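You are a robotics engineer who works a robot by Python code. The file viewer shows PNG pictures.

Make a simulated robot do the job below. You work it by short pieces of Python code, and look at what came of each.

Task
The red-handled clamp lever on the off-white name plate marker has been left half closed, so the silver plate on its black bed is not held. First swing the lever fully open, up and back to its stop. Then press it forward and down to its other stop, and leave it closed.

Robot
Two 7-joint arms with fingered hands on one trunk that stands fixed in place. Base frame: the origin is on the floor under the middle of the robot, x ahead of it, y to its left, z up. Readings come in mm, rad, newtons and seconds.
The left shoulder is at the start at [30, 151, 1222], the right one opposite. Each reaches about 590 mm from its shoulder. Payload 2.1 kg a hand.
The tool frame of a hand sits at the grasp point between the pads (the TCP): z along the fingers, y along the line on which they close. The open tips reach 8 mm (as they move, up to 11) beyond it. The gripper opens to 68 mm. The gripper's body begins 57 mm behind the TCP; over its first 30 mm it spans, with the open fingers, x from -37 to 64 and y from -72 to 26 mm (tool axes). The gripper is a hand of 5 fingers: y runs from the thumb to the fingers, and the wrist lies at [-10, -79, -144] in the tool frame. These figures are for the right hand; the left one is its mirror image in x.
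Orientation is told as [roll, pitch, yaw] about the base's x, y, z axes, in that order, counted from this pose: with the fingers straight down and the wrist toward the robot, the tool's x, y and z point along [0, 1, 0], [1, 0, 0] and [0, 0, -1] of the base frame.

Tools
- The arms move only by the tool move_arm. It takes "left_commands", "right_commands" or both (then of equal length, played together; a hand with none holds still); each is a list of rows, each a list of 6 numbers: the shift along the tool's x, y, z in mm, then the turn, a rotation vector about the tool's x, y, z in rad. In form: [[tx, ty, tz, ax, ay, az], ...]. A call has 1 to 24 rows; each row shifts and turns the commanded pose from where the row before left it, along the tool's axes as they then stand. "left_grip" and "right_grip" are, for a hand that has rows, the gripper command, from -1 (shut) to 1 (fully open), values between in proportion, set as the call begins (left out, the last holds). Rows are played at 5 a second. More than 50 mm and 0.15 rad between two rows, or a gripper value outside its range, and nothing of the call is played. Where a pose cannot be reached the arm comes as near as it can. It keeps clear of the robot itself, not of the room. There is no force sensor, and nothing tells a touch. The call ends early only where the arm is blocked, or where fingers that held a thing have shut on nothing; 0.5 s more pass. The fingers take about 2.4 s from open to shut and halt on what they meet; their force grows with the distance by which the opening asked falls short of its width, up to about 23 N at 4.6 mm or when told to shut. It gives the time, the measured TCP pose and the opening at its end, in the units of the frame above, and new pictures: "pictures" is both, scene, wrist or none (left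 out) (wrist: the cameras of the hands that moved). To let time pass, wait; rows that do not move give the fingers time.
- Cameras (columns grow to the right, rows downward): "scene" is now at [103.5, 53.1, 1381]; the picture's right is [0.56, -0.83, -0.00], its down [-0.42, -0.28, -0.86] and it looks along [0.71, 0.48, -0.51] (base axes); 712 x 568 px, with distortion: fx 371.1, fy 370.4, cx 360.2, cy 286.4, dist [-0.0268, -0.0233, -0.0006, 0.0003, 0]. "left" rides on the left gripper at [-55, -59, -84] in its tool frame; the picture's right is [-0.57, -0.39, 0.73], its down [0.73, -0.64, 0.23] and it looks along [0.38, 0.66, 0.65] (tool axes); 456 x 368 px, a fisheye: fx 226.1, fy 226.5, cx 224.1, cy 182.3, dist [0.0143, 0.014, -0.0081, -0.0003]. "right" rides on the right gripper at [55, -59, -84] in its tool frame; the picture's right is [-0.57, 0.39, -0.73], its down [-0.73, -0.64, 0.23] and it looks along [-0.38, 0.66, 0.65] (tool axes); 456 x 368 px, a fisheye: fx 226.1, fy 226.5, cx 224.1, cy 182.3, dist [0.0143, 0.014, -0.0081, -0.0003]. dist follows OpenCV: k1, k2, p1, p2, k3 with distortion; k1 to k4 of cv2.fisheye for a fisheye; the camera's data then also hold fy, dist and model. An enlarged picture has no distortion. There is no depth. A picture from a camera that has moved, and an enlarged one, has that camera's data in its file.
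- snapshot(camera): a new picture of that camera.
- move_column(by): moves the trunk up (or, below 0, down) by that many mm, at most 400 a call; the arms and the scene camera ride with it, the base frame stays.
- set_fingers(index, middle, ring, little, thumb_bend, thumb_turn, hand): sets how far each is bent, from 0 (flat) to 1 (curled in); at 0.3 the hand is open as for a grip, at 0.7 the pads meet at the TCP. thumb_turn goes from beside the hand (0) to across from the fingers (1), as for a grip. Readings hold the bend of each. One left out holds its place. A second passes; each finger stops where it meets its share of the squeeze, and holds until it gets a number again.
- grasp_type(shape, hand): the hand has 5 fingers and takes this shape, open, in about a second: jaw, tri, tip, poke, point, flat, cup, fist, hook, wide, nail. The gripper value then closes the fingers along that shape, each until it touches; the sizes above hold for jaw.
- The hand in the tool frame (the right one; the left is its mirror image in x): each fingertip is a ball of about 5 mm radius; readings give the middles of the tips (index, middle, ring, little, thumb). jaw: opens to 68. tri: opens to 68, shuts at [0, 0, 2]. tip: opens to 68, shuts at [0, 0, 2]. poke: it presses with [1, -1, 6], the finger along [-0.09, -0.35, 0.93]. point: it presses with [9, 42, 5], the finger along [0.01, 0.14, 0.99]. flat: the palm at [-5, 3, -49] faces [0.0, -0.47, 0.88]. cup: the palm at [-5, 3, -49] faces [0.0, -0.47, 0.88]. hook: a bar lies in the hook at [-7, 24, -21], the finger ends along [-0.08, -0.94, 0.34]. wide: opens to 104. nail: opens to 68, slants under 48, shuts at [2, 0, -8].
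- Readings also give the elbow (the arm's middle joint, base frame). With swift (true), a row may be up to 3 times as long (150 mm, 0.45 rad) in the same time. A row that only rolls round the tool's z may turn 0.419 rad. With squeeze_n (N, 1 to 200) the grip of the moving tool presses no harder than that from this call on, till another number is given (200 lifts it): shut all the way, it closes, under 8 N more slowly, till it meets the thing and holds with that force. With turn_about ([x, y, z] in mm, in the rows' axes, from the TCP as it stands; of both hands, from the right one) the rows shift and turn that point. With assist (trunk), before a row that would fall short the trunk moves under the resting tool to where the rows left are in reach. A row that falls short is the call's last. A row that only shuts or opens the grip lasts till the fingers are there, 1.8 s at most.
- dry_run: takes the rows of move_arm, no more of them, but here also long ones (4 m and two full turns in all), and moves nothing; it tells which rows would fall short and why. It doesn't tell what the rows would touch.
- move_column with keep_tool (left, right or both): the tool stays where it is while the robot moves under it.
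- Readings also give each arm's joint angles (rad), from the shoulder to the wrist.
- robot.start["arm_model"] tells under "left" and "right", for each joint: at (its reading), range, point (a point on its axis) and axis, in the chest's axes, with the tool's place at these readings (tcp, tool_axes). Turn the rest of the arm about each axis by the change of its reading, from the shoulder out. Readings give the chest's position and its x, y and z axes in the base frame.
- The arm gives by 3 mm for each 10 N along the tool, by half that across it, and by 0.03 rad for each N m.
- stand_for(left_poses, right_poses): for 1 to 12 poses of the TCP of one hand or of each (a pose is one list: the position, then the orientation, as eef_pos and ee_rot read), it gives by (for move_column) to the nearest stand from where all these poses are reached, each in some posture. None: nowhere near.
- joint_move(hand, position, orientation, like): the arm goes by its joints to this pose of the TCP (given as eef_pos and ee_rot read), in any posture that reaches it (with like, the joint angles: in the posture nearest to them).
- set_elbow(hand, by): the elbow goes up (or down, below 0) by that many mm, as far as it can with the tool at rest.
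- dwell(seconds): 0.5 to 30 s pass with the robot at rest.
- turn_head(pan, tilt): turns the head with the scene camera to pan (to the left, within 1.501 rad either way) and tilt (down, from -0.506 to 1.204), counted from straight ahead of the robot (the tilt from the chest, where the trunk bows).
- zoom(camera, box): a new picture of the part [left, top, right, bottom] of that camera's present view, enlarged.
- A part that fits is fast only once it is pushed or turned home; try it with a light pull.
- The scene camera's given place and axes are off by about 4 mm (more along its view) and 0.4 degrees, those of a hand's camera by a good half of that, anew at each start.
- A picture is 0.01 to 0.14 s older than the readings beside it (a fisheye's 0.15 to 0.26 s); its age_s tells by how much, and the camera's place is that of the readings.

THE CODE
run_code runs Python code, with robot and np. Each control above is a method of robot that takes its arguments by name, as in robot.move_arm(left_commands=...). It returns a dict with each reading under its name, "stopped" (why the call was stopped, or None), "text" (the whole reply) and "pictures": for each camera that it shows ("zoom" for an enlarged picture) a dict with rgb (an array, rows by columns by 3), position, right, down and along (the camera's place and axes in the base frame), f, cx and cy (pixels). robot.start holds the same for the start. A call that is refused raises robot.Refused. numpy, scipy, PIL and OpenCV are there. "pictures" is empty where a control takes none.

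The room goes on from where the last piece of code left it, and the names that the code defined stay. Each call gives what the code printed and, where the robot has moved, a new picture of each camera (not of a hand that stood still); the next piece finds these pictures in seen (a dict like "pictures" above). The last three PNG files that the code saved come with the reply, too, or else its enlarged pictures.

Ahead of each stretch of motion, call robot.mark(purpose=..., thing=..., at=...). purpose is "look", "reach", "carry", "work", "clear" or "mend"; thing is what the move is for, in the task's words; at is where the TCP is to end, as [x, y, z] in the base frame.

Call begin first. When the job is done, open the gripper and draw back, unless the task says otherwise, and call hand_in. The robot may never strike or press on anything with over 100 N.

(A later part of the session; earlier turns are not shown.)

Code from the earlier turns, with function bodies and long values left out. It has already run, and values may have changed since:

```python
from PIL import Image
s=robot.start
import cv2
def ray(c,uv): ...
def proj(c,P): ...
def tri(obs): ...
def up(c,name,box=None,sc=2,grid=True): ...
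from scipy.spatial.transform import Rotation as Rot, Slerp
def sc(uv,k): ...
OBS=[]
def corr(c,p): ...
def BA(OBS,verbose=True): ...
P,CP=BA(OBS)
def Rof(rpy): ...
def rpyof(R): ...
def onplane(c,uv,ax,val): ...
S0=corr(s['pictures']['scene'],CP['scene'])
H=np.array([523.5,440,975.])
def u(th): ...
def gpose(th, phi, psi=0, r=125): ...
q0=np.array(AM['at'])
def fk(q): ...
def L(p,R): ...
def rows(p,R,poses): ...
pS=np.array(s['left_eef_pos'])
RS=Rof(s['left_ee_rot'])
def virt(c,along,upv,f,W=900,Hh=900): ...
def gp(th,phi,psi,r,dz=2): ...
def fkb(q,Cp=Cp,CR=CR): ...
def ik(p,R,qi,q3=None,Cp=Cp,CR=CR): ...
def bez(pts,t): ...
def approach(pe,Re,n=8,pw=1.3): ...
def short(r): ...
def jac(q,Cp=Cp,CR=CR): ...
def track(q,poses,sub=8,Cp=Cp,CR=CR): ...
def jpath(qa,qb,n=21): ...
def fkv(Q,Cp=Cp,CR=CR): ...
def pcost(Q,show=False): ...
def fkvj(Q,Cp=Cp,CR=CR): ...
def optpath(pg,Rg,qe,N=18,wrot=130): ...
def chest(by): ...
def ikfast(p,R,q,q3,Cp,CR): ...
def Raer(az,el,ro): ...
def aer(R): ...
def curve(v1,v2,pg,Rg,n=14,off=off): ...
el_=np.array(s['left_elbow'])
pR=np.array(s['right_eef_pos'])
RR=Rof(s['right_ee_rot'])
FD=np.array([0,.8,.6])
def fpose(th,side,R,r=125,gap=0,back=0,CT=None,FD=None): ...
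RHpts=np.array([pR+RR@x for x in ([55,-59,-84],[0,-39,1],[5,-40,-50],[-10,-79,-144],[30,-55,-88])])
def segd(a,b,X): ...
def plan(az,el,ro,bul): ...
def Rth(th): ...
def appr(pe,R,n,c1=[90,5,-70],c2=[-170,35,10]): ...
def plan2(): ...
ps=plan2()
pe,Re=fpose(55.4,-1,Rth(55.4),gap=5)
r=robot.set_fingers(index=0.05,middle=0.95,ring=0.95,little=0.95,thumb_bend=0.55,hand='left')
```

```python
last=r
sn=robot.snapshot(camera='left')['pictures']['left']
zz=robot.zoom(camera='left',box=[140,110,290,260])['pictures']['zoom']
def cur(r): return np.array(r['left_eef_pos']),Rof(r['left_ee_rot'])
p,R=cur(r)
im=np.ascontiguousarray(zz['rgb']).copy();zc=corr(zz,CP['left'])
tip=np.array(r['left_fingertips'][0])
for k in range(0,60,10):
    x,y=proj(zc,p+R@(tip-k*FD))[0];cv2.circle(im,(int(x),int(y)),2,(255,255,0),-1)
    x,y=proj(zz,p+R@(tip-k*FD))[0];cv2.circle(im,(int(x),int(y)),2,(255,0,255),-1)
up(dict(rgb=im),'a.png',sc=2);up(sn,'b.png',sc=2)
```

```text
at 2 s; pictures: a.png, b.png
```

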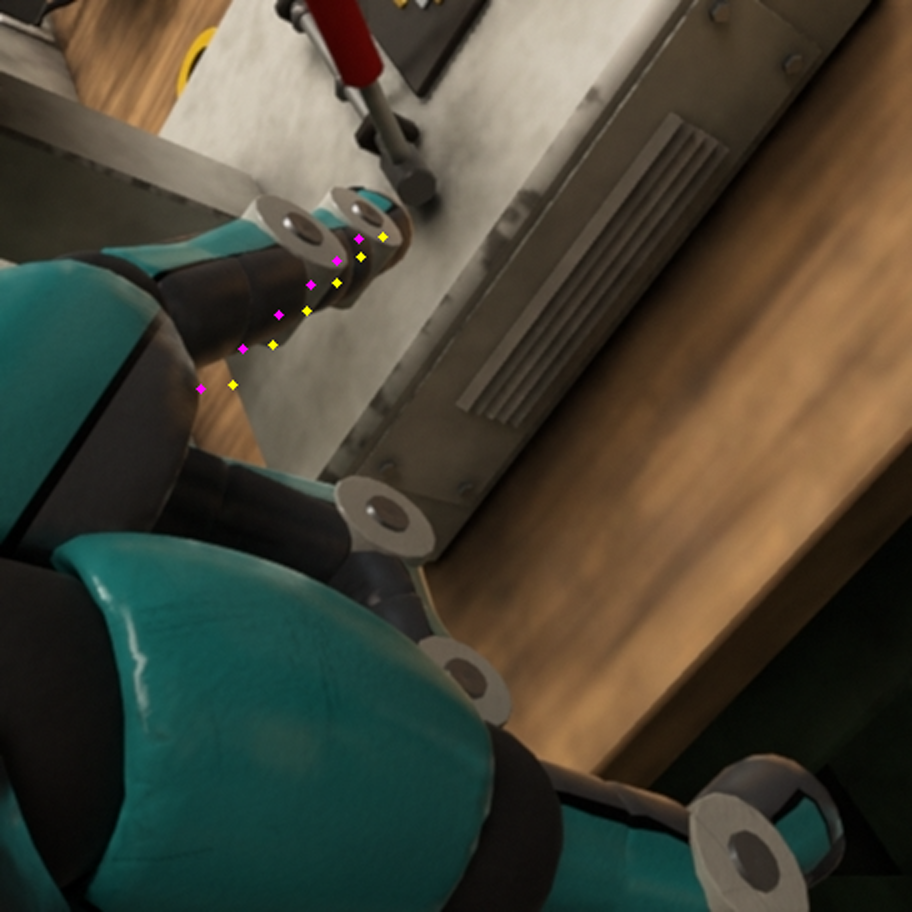

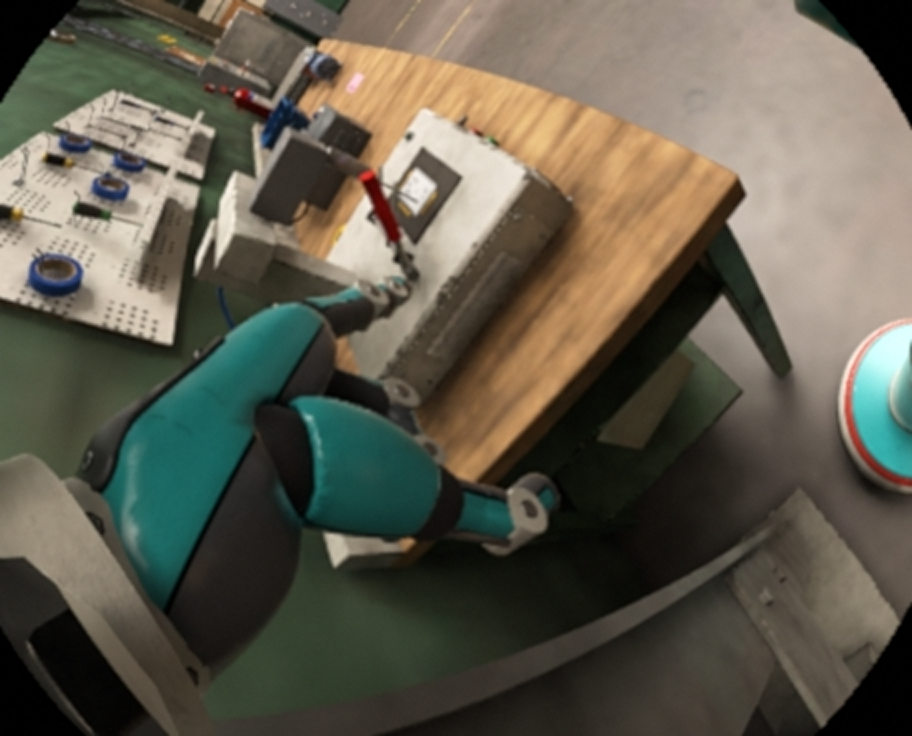

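```python
for c_ in (zz,zc):
    for nm,uv,xx in (('PIP',(302,229),-12.5),('DIP',(366,213),-12.5),('base',(165,305),-8),('tip',(378,232),-6.8),('mPIP',(387,513),0.5),('mDIP',(466,678),.5),('tIP',(752,858),-9)):
        o,d=ray(c_,sc(uv,2));o=R.T@(o-p);d=R.T@d;print(nm,(o+d*(xx-o[0])/d[0]).round(1),end='; ')
    print()
FD=np.array([0.02,.72,.69]);FD/=np.linalg.norm(FD);CT=tip-14*FD;print(CT)
pS,RS=cur(last)
def appr(pe,R,n,c1=[90,-12,-70],c2=[-170,45,10]):
    sl=Slerp([0,1],Rot.from_matrix([RS,R]))
    ts=np.linspace(0,1,n+1)[1:] if np.isscalar(n) else n
    return [(bez([pS,pS+c1,pe+c2,pe],t),sl(t**1.5).as_matrix()) for t in ts]
ps=plan2();print(robot.dry_run(left_commands=rows(pS,RS,ps))['text'].split('\n')[0])
for (q,e),(p_,R_) in zip(track(last['left_joint angles'],ps),ps):
    J=fkb(q)[2];print('  ',q,round(e,1),p_.round(),'tip',(p_+R_@tip).round(),'thumb',(p_+R_@[-3,-20,2]).round(),[round(min(segd(J[1],J[3],X[None]),segd(J[3],J[5],X[None]))) for X in RHpts[:3]])
```

```text
PIP [-12.5  42.1 -27.2]; DIP [-12.5  52.6 -15.8]; base [ -8.   28.  -42.1]; tip [-6.8 63.5 -6.1]; mPIP [  0.5  19.6 -17.5]; mDIP [  0.5   0.3 -17.4]; tIP [ -9.  -23.   -9.3]; 
PIP [-12.5  39.  -31.2]; DIP [-12.5  49.  -20.3]; base [ -8.   25.8 -45.3]; tip [ -6.8  60.  -10.8]; mPIP [  0.5  18.2 -21.3]; mDIP [  0.5  -0.6 -21. ]; tIP [ -9.  -23.3 -13.5]; 
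[ -7.081  49.194 -19.985]
every row is in reach
   [2.158 0.198 1.132 2.334 1.335 1.973 0.598] 0.1 [ 123.  329. 1180.] tip [ 183.  323. 1191.] thumb [ 103.  326. 1178.] [111, 185, 168]
   [2.053 0.115 1.327 2.372 1.579 1.919 0.717] 0.1 [ 161.  333. 1152.] tip [ 220.  329. 1165.] thumb [ 141.  329. 1149.] [93, 162, 146]
   [1.978 0.039 1.529 2.346 1.843 1.825 0.855] 0.1 [ 202.  340. 1125.] tip [ 261.  337. 1140.] thumb [ 183.  335. 1121.] [82, 141, 127]
   [ 1.919 -0.02   1.711  2.257  2.088  1.691  0.989] 0.2 [ 246.  347. 1099.] tip [ 304.  346. 1117.] thumb [ 227.  342. 1094.] [79, 123, 114]
   [ 1.864 -0.063  1.856  2.115  2.294  1.525  1.11 ] 0.2 [ 295.  352. 1076.] tip [ 351.  354. 1097.] thumb [ 276.  347. 1070.] [83, 110, 107]
   [ 1.806 -0.094  1.961  1.927  2.461  1.326  1.218] 0.2 [ 347.  354. 1057.] tip [ 402.  358. 1082.] thumb [ 329.  348. 1050.] [92, 100, 105]
   [ 1.744 -0.115  2.03   1.69   2.592  1.089  1.314] 0.2 [ 403.  350. 1043.] tip [ 456.  356. 1072.] thumb [ 386.  343. 1034.] [103, 95, 108]
   [ 1.674 -0.114  2.068  1.378  2.686  0.797  1.403] 0.0 [ 465.  338. 1036.] tip [ 515.  346. 1068.] thumb [ 449.  330. 1026.] [118, 97, 117]
   [ 1.625 -0.009  2.079  1.132  2.618  0.676  1.479] 0.1 [ 487.  349. 1029.] tip [ 537.  357. 1062.] thumb [ 471.  341. 1019.] [135, 122, 142]
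   [1.651 0.074 2.07  1.034 2.55  0.601 1.559] 0.1 [ 491.  378. 1049.] tip [ 539.  389. 1083.] thumb [ 476.  368. 1039.] [139, 138, 153]
   [1.636 0.185 2.076 0.862 2.476 0.491 1.655] 0.2 [ 495.  407. 1058.] tip [ 542.  422. 1094.] thumb [ 481.  397. 1048.] [154, 160, 173]
   [1.572 0.361 2.099 0.559 2.255 0.396 1.885] 0.1 [ 497.  436. 1060.] tip [ 543.  451. 1097.] thumb [ 483.  425. 1049.] [181, 192, 205]
   [1.722 0.036 2.045 1.224 2.639 0.639 1.488] 0.0 [ 469.  398. 1070.] tip [ 515.  414. 1106.] thumb [ 455.  388. 1059.] [123, 128, 139]
   [1.711 0.157 2.027 1.178 2.609 0.715 1.481] 0.1 [ 450.  433. 1070.] tip [ 496.  449. 1106.] thumb [ 437.  422. 1059.] [140, 153, 162]
   [1.599 0.349 2.076 0.703 2.409 0.495 1.716] 0.1 [ 480.  449. 1060.] tip [ 526.  464. 1096.] thumb [ 466.  438. 1049.] [177, 189, 201]
   [1.647 0.242 2.069 0.865 2.45  0.569 1.641] 0.0 [ 483.  424. 1061.] tip [ 530.  437. 1096.] thumb [ 468.  414. 1050.] [159, 170, 182]
   [1.672 0.123 2.075 1.023 2.477 0.672 1.561] 0.0 [ 485.  385. 1052.] tip [ 534.  394. 1086.] thumb [ 469.  377. 1042.] [141, 147, 159]
   [1.644 0.023 2.101 1.097 2.521 0.678 1.516] 0.0 [ 486.  350. 1030.] tip [ 538.  357. 1061.] thumb [ 470.  342. 1021.] [135, 128, 145]
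   [ 1.589 -0.015  2.124  1.081  2.558  0.649  1.494] 0.0 [ 488.  330. 1005.] tip [ 540.  336. 1035.] thumb [471. 322. 996.] [141, 123, 146]
   [ 1.52  -0.024  2.137  1.026  2.622  0.61   1.463] 0.0 [488. 318. 981.] tip [ 541.  325. 1010.] thumb [472. 311. 973.] [153, 128, 155]
   [ 1.696 -0.087  2.099  1.316  2.532  0.779  1.462] 0.1 [ 468.  329. 1031.] tip [ 521.  336. 1060.] thumb [ 451.  322. 1022.] [116, 102, 119]
   [ 1.772 -0.05   2.034  1.77   2.575  1.197  1.237] 0.0 [ 378.  364. 1046.] tip [ 431.  371. 1075.] thumb [ 361.  357. 1037.] [104, 108, 117]
at 2 s; pictures: scene
```

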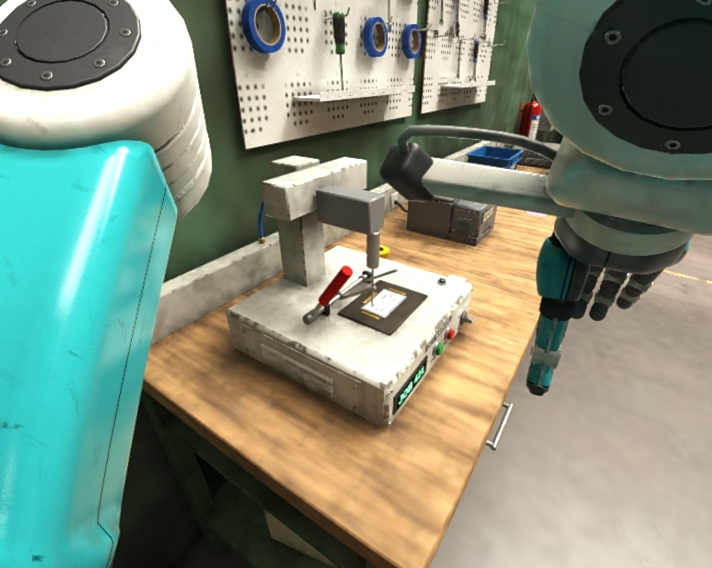

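```python
FD=np.array([0.0,.70,.71]);FD/=np.linalg.norm(FD);CT=tip-12*FD
pe,Re=fpose(55.4,-1,Rth(55.4),gap=11)
n=17;x=np.linspace(0,1,n+1)[1:]
v=np.interp((np.arange(n)+.5)/n,[0,.18,.5,1],[.3,1,1,.1]);ts=np.cumsum(v)/v.sum()
ps=appr(pe,Re,ts,c1=[90,-5,-80],c2=[-180,30,10])
rw=rows(pS,RS,ps);print([round(np.linalg.norm(x[:3])) for x in rw])
d=robot.dry_run(left_commands=rw)['text'].split('\n')[0];print(d)
def rep(r):
    p,R=cur(r);print('t',r['time'],'stopped',r['stopped'],'pos',p,'err',(p-cmd[0]).round(1),Rot.from_matrix(R@cmd[1].T).as_rotvec().round(3),'bend',r['left_bend'],'tip',r['left_fingertips'][0],'q',r['left_joint angles'],'elbow',r['left_elbow'],'chest',r['chest position'])
if d.startswith('every'):
    robot.mark(purpose='reach',thing='red-handled clamp lever',at=[float(round(x)) for x in pe])
    last=robot.move_arm(left_commands=rw);cmd=(pe,Re);rep(last)
```

```text
Traceback (most recent call last):
  File "code24", line 6, in <module>
    ps=appr(pe,Re,ts,c1=[90,-5,-80],c2=[-180,30,10])
  File "code23", line 11, in appr
    return [(bez([pS,pS+c1,pe+c2,pe],t),sl(t**1.5).as_matrix()) for t in ts]
                                        ~~^^^^^^^^
ValueError: Interpolation times must be within the range [0, 1], both inclusive.
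at 2 s; pictures: none, as the robot has not moved
```

```python
ts=np.clip(ts,0,1)
ps=appr(pe,Re,ts,c1=[90,-5,-80],c2=[-180,30,10])
rw=rows(pS,RS,ps);print([round(np.linalg.norm(x[:3])) for x in rw])
d=robot.dry_run(left_commands=rw)['text'].split('\n')[0];print(d)
def rep(r):
    p,R=cur(r);print('t',r['time'],'stopped',r['stopped'],'pos',p,'err',(p-cmd[0]).round(1),Rot.from_matrix(R@cmd[1].T).as_rotvec().round(3),'bend',r['left_bend'],'tip',r['left_fingertips'][0],'q',r['left_joint angles'],'elbow',r['left_elbow'],'chest',r['chest position'])
if d.startswith('every'):
    robot.mark(purpose='reach',thing='red-handled clamp lever',at=[float(round(x)) for x in pe])
    last=robot.move_arm(left_commands=rw);cmd=(pe,Re);rep(last)
```

```text
[12, 20, 28, 33, 34, 35, 36, 37, 38, 35, 31, 28, 24, 20, 16, 12, 7]
every row is in reach
t 6.6 stopped None pos [ 486.5  343.4 1027. ] err [2.3 0.4 1. ] [-0.002 -0.001 -0.   ] bend [0.05, 0.95, 0.95, 0.95, 0.33, 0.99] tip [-6.8, 59.3, -10.3] q [1.737, 0.016, 2.262, 1.211, 2.623, 0.642, 1.265] elbow [247.2, 175.3, 1234.4] chest [16.1, 2.0, 1220.9]
at 7 s; pictures: scene, left
```

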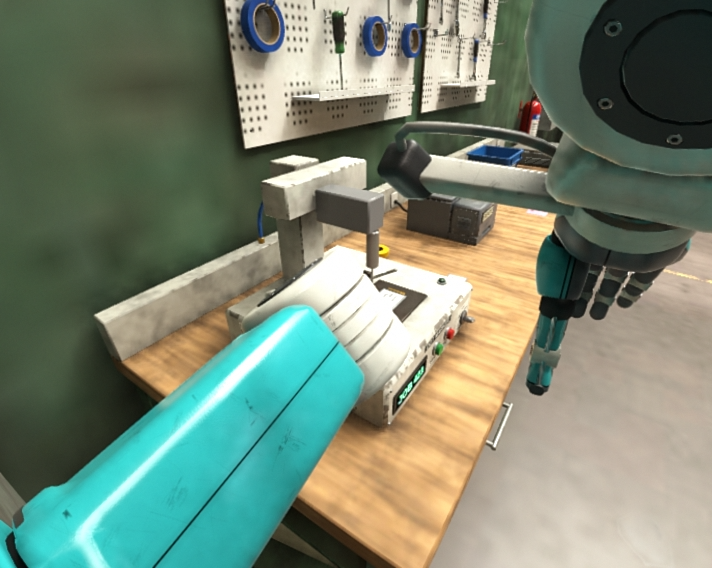

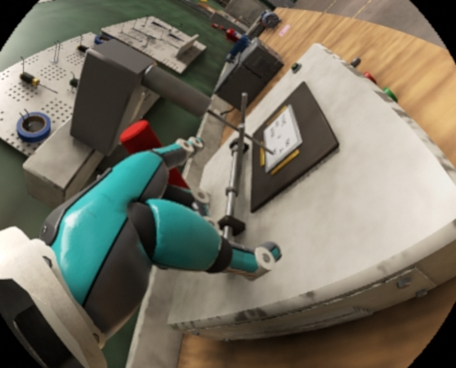

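```python
L1=robot.zoom(camera='left',box=[190,65,350,225])['pictures']['zoom']
L2=robot.zoom(camera='left',box=[105,100,215,210])['pictures']['zoom']
R1=robot.zoom(camera='right',box=[25,0,160,80])['pictures']['zoom']
def overlay(c,n,name,pts,k=2,col=(0,255,0)):
    im=cv2.resize(np.ascontiguousarray(c['rgb']),None,fx=k,fy=k,interpolation=cv2.INTER_CUBIC);cc=corr(c,CP[n])
    for X in pts:
        x,y=(proj(cc,X)[0]+.5)*k-.5
        if abs(x)<5000 and abs(y)<5000: cv2.circle(im,(int(round(x)),int(round(y))),2,col,-1)
    Image.fromarray(im).save(name)
p,R=cur(last)
PP=list(P.values())+[p+R@tip]
overlay(L1,'left','a.png',PP,k=3);overlay(L2,'left','b.png',PP);overlay(R1,'right','c.png',PP)
```

```text
at 7 s; pictures: a.png, b.png, c.png
```

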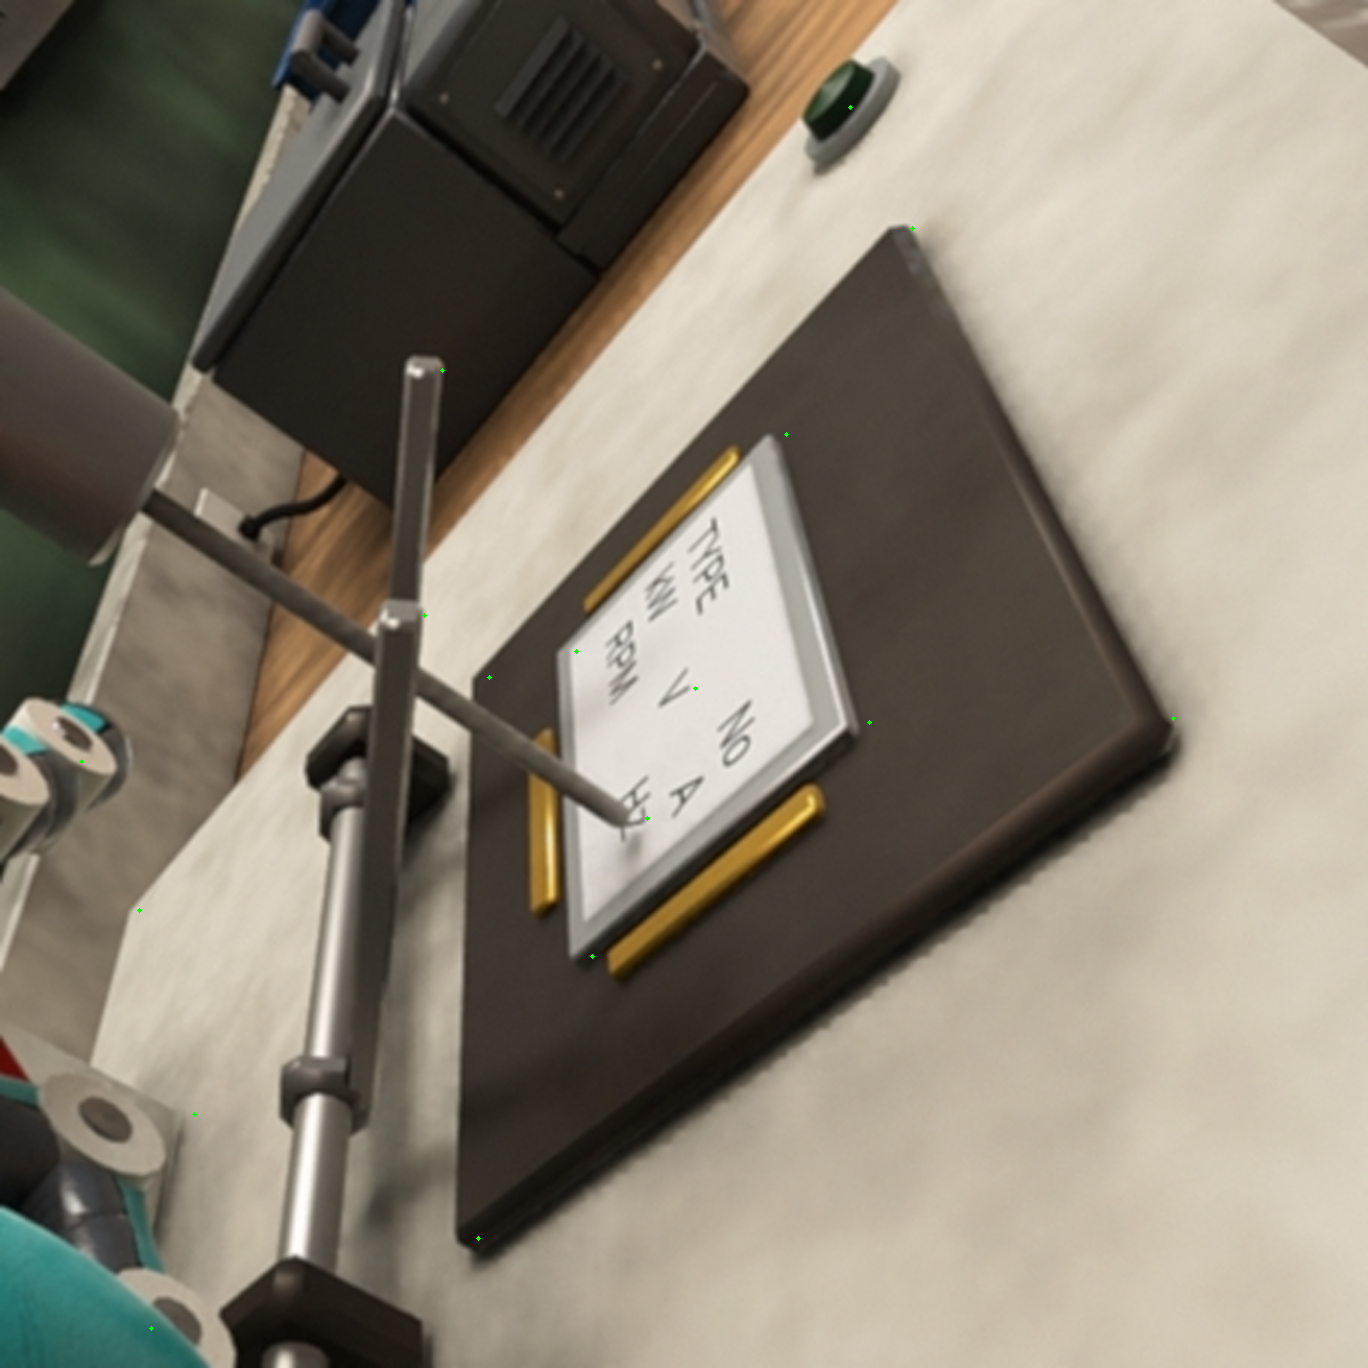

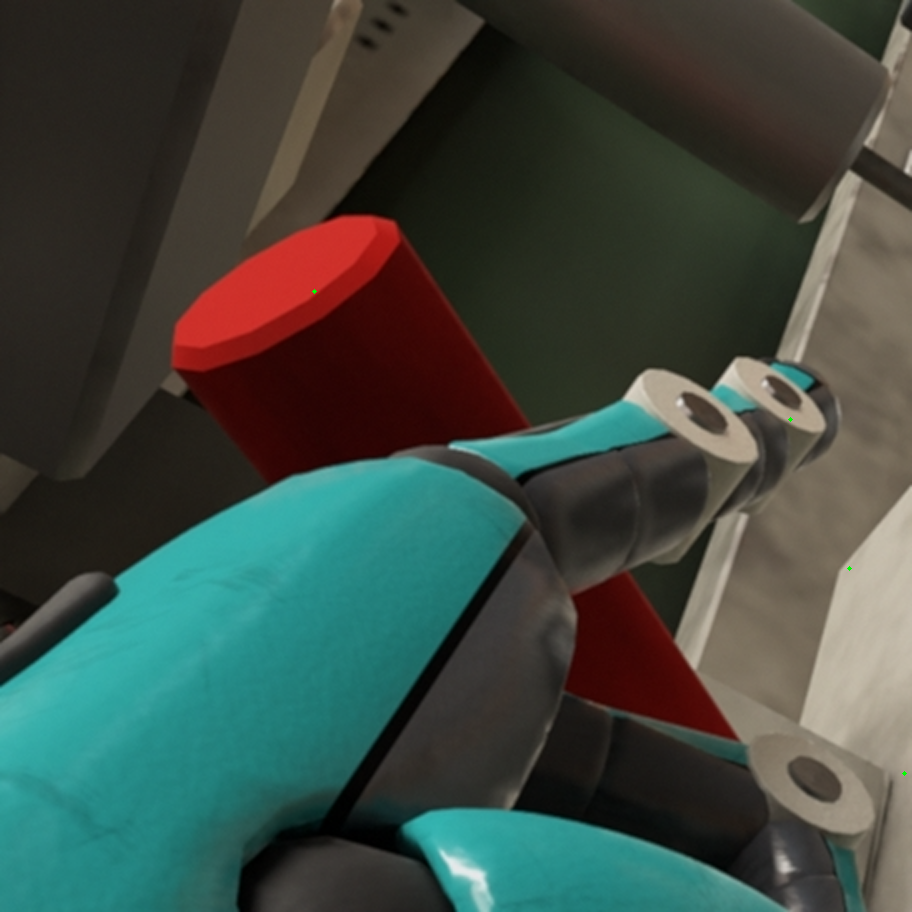

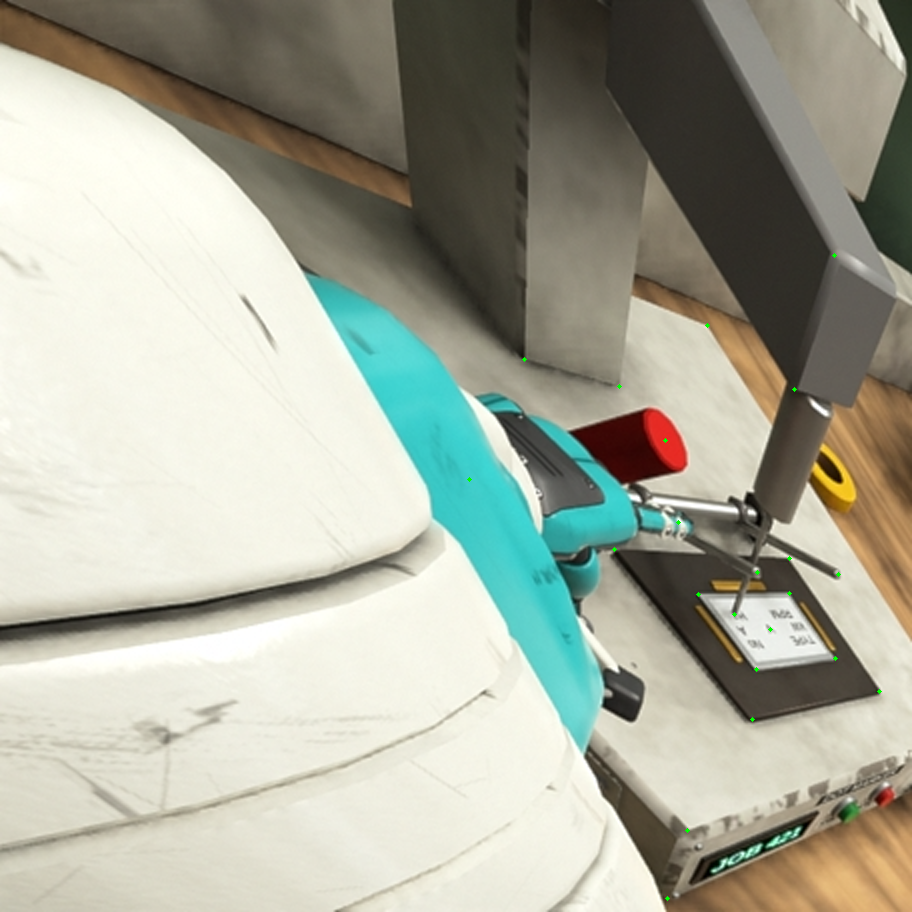

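```python
new={'fing1':(399,615),'fing2':(424,368),'bedNL':(461,1230),'bedF':(1160,718),'bedFR':(900,228),'bedBR':(474,678),'plateA':(571,958),'plateB':(853,722),'plateC':(772,434),'plateD':(559,652),'pin':(630,819),'V':(676,690),'baseBR':(131,910),'col2':(182,1114)}
OBS2=OBS+[(k,'left',L1,sc(uv,3),1.2) for k,uv in new.items()]+[('tip','left',L2,sc((278,283),2),1.5)]
P,CP=BA(OBS2)
d=P['tip']-P['hubend'];print(np.hypot(d[1],d[2]),np.degrees(np.arctan2(d[2],-d[1])))
d=P['fing1']-P['hubend'];print(np.hypot(d[1],d[2]),np.degrees(np.arctan2(d[2],-d[1])))
cc=corr(L2,CP['left']);a1=ray(cc,sc((173,365),2))[1];a2=ray(cc,sc((398,226),2))[1]
print('dia',np.arccos(a1@a2)*np.linalg.norm(P['tip']-cc['position']),'tip px',proj(cc,p+R@tip)*2)
```

```text
cost 37.54288611321179 184 [[ 0.074  0.989  0.758 -0.23   0.95  -0.349]
 [-1.476  0.531 -0.797  0.274 -1.548 -0.916]
 [ 0.068  0.912 -0.222  0.769 -0.266 -0.879]]
V [648.548 359.534 968.58 ] [2.17  1.653 1.751]
baseBR [832.723 611.246 960.429] [3.87  3.381 2.213]
baseFL [465.233 245.933 960.402] [2.633 1.83  2.546]
baseFLb [469.007 241.547 860.576] [4.603 2.405 6.184]
bedBR [731.685 418.59  964.033] [2.3   1.889 1.609]
bedF [573.245 300.803 963.939] [1.607 1.403 1.592]
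bedFR [730.005 301.208 964.001] [2.634 1.539 1.608]
bedNL [572.866 418.459 964.034] [1.503 1.652 1.572]
col1 [620.046 536.977 960.383] [1.931 1.914 1.807]
col2 [683.846 536.086 960.42 ] [2.058 1.984 1.727]
fing1 [ 611.691  358.477 1023.395] [1.677 1.533 1.425]
fing2 [ 694.576  358.619 1023.319] [2.049 1.601 1.428]
headFLb [ 601.528  365.982 1130.282] [36.827 24.499 18.998]
headFLt [ 582.885  354.703 1193.68 ] [4.696 3.01  1.938]
hubend [506.183 439.201 978.856] [1.456 1.571 1.665]
lamp [806.991 300.936 963.794] [11.677  3.76   6.554]
pin [622.614 370.311 970.876] [2.012 1.651 1.733]
plateA [607.362 387.203 967.815] [1.698 1.622 1.587]
plateB [607.025 332.516 967.683] [1.752 1.497 1.596]
plateC [697.298 332.754 967.674] [2.165 1.569 1.592]
plateD [697.513 387.213 967.723] [2.178 1.757 1.611]
tip [ 520.701  354.749 1100.84 ] [1.209 1.382 1.207]
148.3647944701638 55.304262801126036
92.19518795480165 28.887514679305795
dia 19.782723070098655 tip px [[796.022 417.025]]
at 7 s; pictures: none, as the robot has not moved
```

```python
H=np.array([P['tip'][0],P['hubend'][1],P['hubend'][2]]);LL=148.4;TH0=55.3;RC=125
def F(th,side,gap=0,back=0,r=RC,R=None):
    R=Rth(th) if R is None else R
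    return fpose(th,side,R,r=r,gap=gap+0.8,back=back)
def go(ps,**k):
    global last,cmd
    rw=rows(*cmd,ps);d=robot.dry_run(left_commands=rw)['text'].split('\n')[0]
    if not d.startswith('every'): print('NOT RUN',d);return
    last=robot.move_arm(left_commands=rw,**k);cmd=ps[-1];rep(last)
def moved(X,th): return H+Rot.from_euler('x',-np.radians(th-TH0)).apply(X-H)
def look(ths):
    global R1,L1
    R1=robot.zoom(camera='right',box=[25,0,160,80])['pictures']['zoom']
    L1=robot.zoom(camera='left',box=[110,60,330,280])['pictures']['zoom']
    pp=[moved(P[k],t) for k in ('tip','fing1','fing2') for t in ths]+[P[k] for k in ('plateA','plateB','plateC','plateD','bedNL')]
    overlay(L1,'left','a.png',pp,k=2);overlay(R1,'right','b.png',pp)
robot.mark(purpose='work',thing='red-handled clamp lever',at=[float(round(x)) for x in F(90,-1)[0]])
go([F(TH0,-1,gap=6),F(TH0+.5,-1)]+[F(t,-1) for t in (60,65,70,75,79,82)])
look([70,80,90])
```

```text
t 9.1 stopped None pos [ 490.4  398.7 1062.9] err [0.7 0.4 1.7] [0.001 0.    0.001] bend [0.0, 0.95, 0.95, 0.95, 0.33, 0.99] tip [-5.4, 67.5, -20.5] q [1.773, 0.159, 2.238, 1.037, 2.505, 0.508, 1.4] elbow [242.2, 204.4, 1238.6] chest [16.0, 2.4, 1220.9]
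at 9 s; pictures: scene, left, a.png, b.png
```

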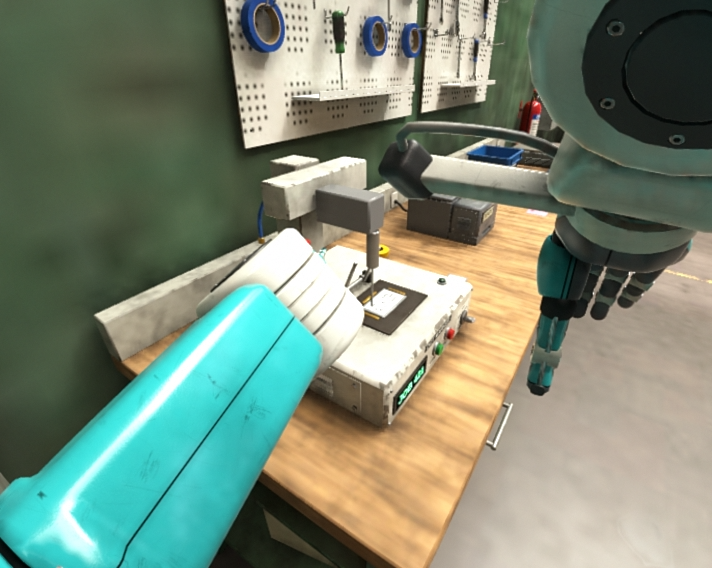

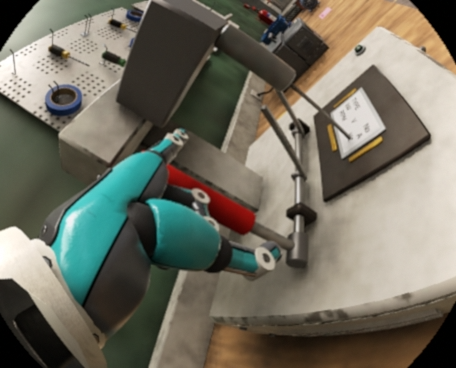

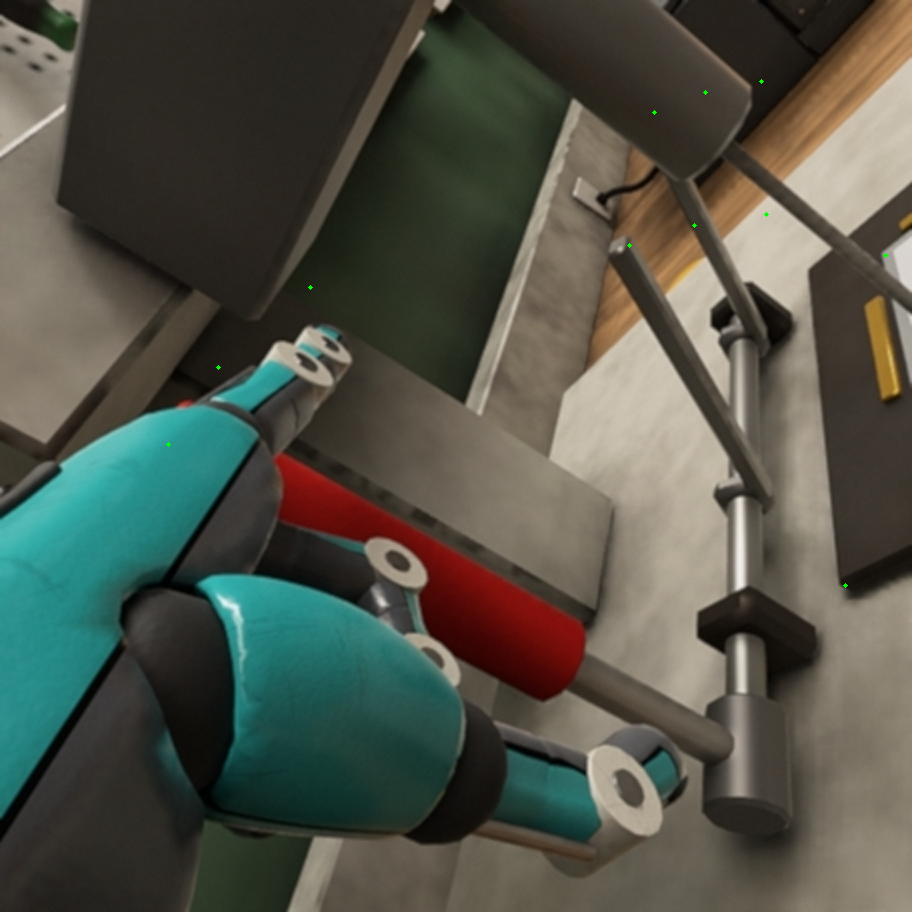

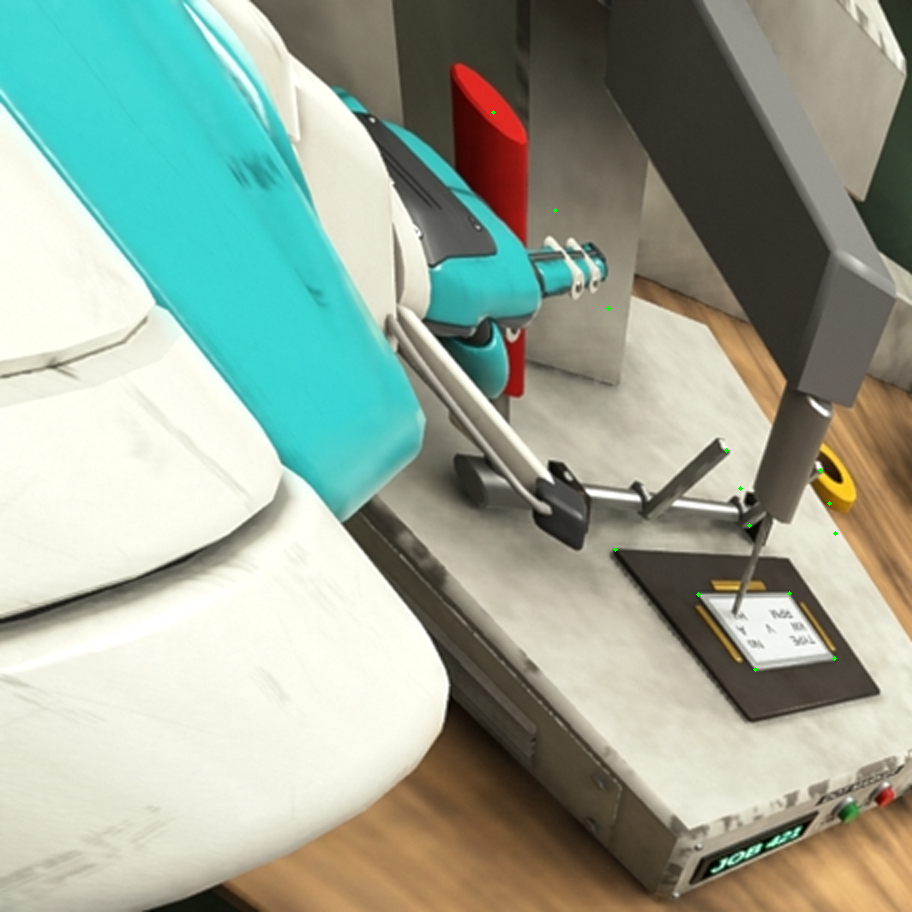

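```python
def ang_from(c,n,uv,key):
    X=onplane(corr(c,CP[n]),uv,0,P[key][0]);d=X-H;d0=P[key]-H
    return round(TH0+np.degrees(np.arctan2(d[2],-d[1])-np.arctan2(d0[2],-d0[1])),2),round(np.hypot(d[1],d[2]),1)
def capang(c,n='right'):
    im=c['rgb'].astype(int);m=((im[...,0]>55)&(im[...,0]>3*im[...,1])&(im[...,0]>3*im[...,2])).astype(np.uint8)
    k,lab,st,ce=cv2.connectedComponentsWithStats(m);m=lab==1+np.argmax(st[1:,4]);cc=corr(c,CP[n]);best=[]
    for th_ in np.arange(5,125,.2):
        uu=u(th_);nn=np.cross(uu,[1,0,0]);a_=np.linspace(0,2*np.pi,24)[:,None];ring=9.7*(np.cos(a_)*nn+np.sin(a_)*[1,0,0])
        pp=proj(cc,np.vstack([H+uu*48+ring,H+uu*LL+ring]));mm=np.zeros(m.shape,np.uint8)
        cv2.fillConvexPoly(mm,cv2.convexHull((pp*16).astype(np.int32)),1,shift=4);best.append(((mm.astype(bool)&m).sum()/m.sum(),th_))
    best=np.array(best);top=best[best[:,0]>=best[:,0].max()-.01];return round(top[:,1].mean(),2),round(best[:,0].max(),3)
print(ang_from(R1,'right',sc((490,103),2),'tip'),ang_from(L1,'left',sc((620,247),2),'fing1'),capang(R1))
p,R=cur(last)
def dl(X,th): d=X-H;return round(np.linalg.norm(d-(d@u(th))*u(th)),1),round(d@u(th),1)
for nm,X in (('tip',[-5.4,67.5,-20.5]),('DIP',[-6,55,-28]),('PIP',[-6.5,43,-35]),('mPIP',[6,18,-21]),('mKn',[5,24,-48]),('rPIP',[17,16,-23]),('rKn',[16,22,-48])): print(nm,(p+R@X).round(1),dl(p+R@X,90.5))
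S1=robot.zoom(camera='scene',box=[290,215,410,311])['pictures']['zoom'];overlay(S1,'scene','a.png',[moved(P[k],t) for k in ('tip','fing1','fing2') for t in (85,90,95)],k=1)
```

```text
(np.float64(90.48), np.float64(149.5)) (np.float64(91.39), np.float64(92.8)) (np.float64(90.7), np.float64(0.98))
tip [ 539.4  415.3 1111.2] (np.float64(31.2), np.float64(132.1))
DIP [ 526.4  408.7 1112.4] (np.float64(32.2), np.float64(133.2))
PIP [ 514.1  402.4 1113.3] (np.float64(38.5), np.float64(134.1))
mPIP [ 494.1  407.  1089.7] (np.float64(42.5), np.float64(110.6))
mKn [ 488.6  403.3 1116.6] (np.float64(49.1), np.float64(137.4))
rPIP [ 487.1  415.9 1090.6] (np.float64(41.5), np.float64(111.6))
rKn [ 482.3  412.5 1115.7] (np.float64(47.4), np.float64(136.6))
at 9 s; pictures: a.png
```

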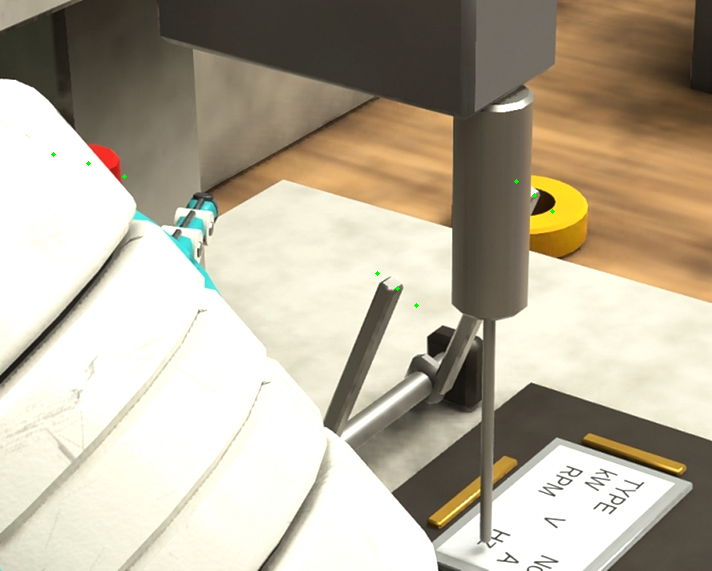

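```python
tip=np.array(last['left_fingertips'][0]);FD=np.array([0.02,.85,.52]);FD/=np.linalg.norm(FD);CT=tip-13*FD;RC=128
print(cmd[0],F(82,-1)[0])
robot.mark(purpose='work',thing='red-handled clamp lever',at=[float(round(x)) for x in F(93.2,-1)[0]])
go([F(85,-1,r=131),F(88.5,-1,r=130),F(91.2,-1,r=129),F(93.2,-1,r=129)])
look([85,90,95]);print(capang(R1))
```

```text
[ 489.725  398.348 1061.231] [ 489.836  397.123 1051.259]
t 10.3 stopped None pos [ 494.1  419.  1060.6] err [ 2.3 -1.9  2.3] [ 0.008 -0.003 -0.004] bend [0.0, 0.95, 0.95, 0.95, 0.33, 0.99] tip [-7.0, 66.6, -21.7] q [1.719, 0.253, 2.25, 0.878, 2.475, 0.443, 1.449] elbow [236.7, 223.3, 1225.8] chest [15.9, 1.3, 1221.8]
(np.float64(88.4), np.float64(1.0))
at 10 s; pictures: scene, left, a.png, b.png
```

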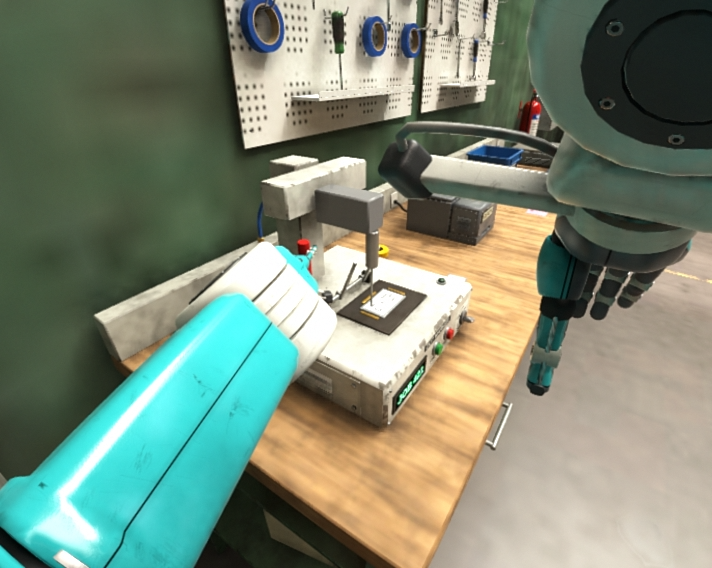

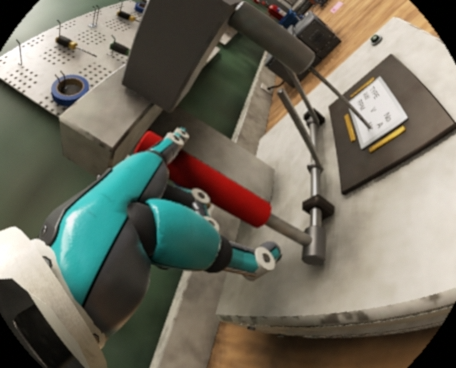

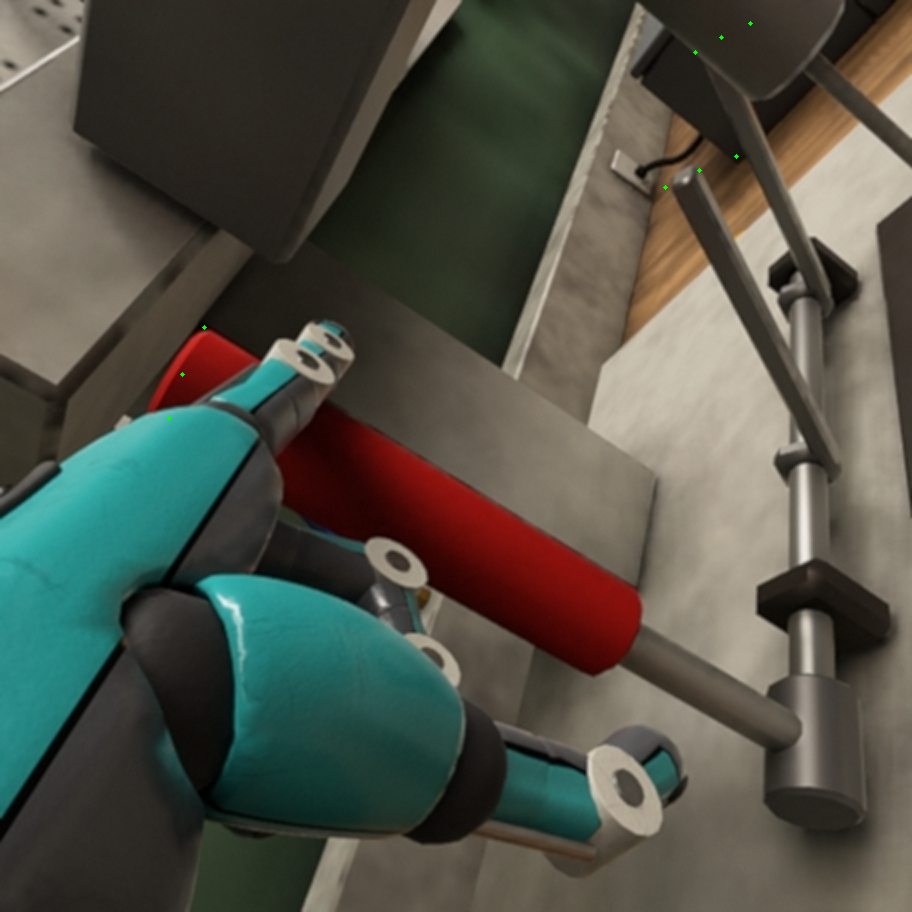

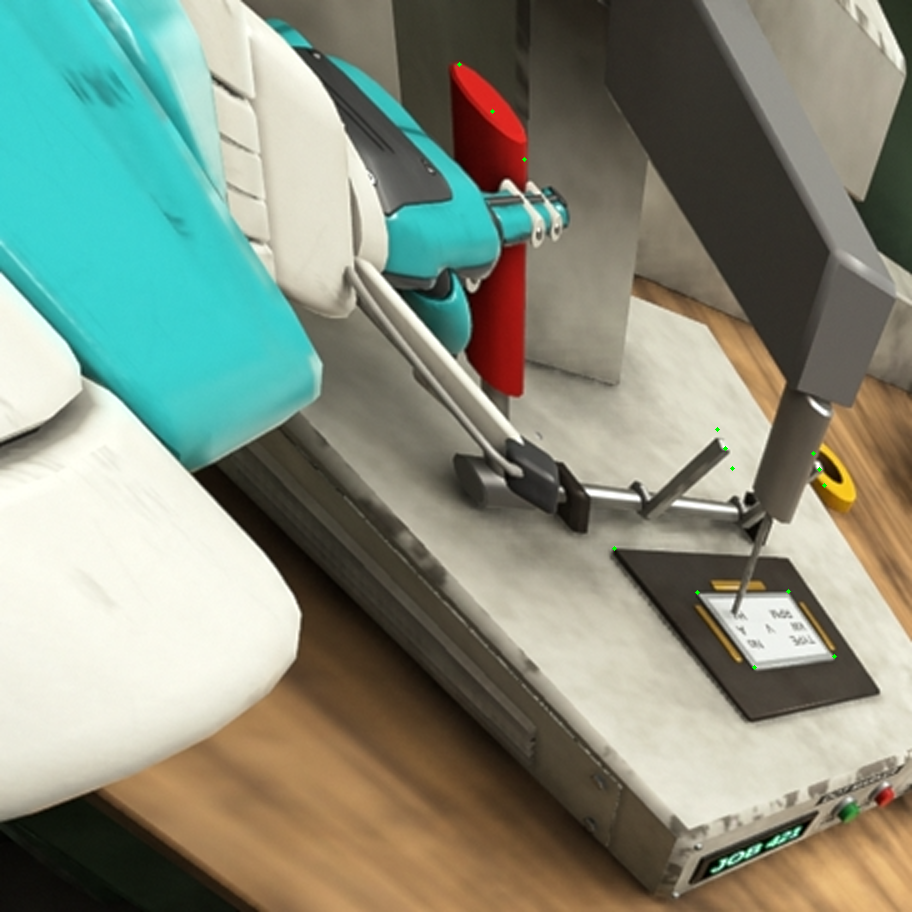

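```python
R1_open=R1
print(ang_from(R1,'right',sc((489,102),2),'tip'))
TO=90.6
def Rth(th): return Raer(np.interp(th,[20,55,90],[14,17,27]),np.interp(th,[20,55,90],[-36,-31,-26]),0)
def G(s_,b_): return F(TO,1,gap=s_-15.3,back=b_,r=127)
rnd=[G(*x) for x in ((-18,8),(-18,23),(-9,34),(5,36),(18,28),(22,14),(20,3))]
RC=125
cl=[F(t,1) for t in (88,83,76,68,60,52,44,37,31,26.5,23.5,21.5)]
for p_,R_ in (rnd+cl)[::2]+[F(18,1)]: print(p_.round(),'tip',(p_+R_@tip).round(),'thumb',(p_+R_@[-3,-20,2]).round())
robot.mark(purpose='work',thing='red-handled clamp lever',at=[float(round(x)) for x in cl[-1][0]])
go(rnd+cl)
look([15,20,25])
```

```text
(np.float64(90.43), np.float64(149.5))
[ 486.  409. 1057.] tip [ 534.  427. 1106.] thumb [ 472.  399. 1046.]
[ 459.  405. 1058.] tip [ 506.  423. 1107.] thumb [ 445.  394. 1047.]
[ 451.  431. 1058.] tip [ 499.  449. 1107.] thumb [ 438.  421. 1047.]
[ 472.  445. 1056.] tip [ 520.  463. 1105.] thumb [ 459.  434. 1045.]
[ 477.  427. 1055.] tip [ 526.  443. 1103.] thumb [ 463.  417. 1045.]
[ 476.  397. 1052.] tip [ 528.  411. 1099.] thumb [ 461.  388. 1042.]
[ 476.  367. 1040.] tip [ 531.  378. 1084.] thumb [ 460.  359. 1031.]
[ 477.  342. 1022.] tip [ 533.  352. 1064.] thumb [ 460.  335. 1013.]
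[ 477.  328. 1005.] tip [ 534.  338. 1045.] thumb [460. 321. 997.]
[477. 323. 996.] tip [ 535.  332. 1036.] thumb [460. 315. 988.]
[477. 319. 989.] tip [ 535.  328. 1029.] thumb [460. 312. 981.]
t 15.4 stopped None pos [478.7 323.  995.5] err [ 1.5  0.2 -0.3] [ 0.003 -0.002  0.   ] bend [0.0, 0.95, 0.95, 0.95, 0.33, 0.99] tip [-1.9, 69.6, -26.7] q [1.66, -0.033, 2.225, 1.199, 2.541, 0.66, 1.377] elbow [250.0, 165.5, 1217.1] chest [14.8, 1.8, 1221.2]
at 15 s; pictures: scene, left, a.png, b.png
```

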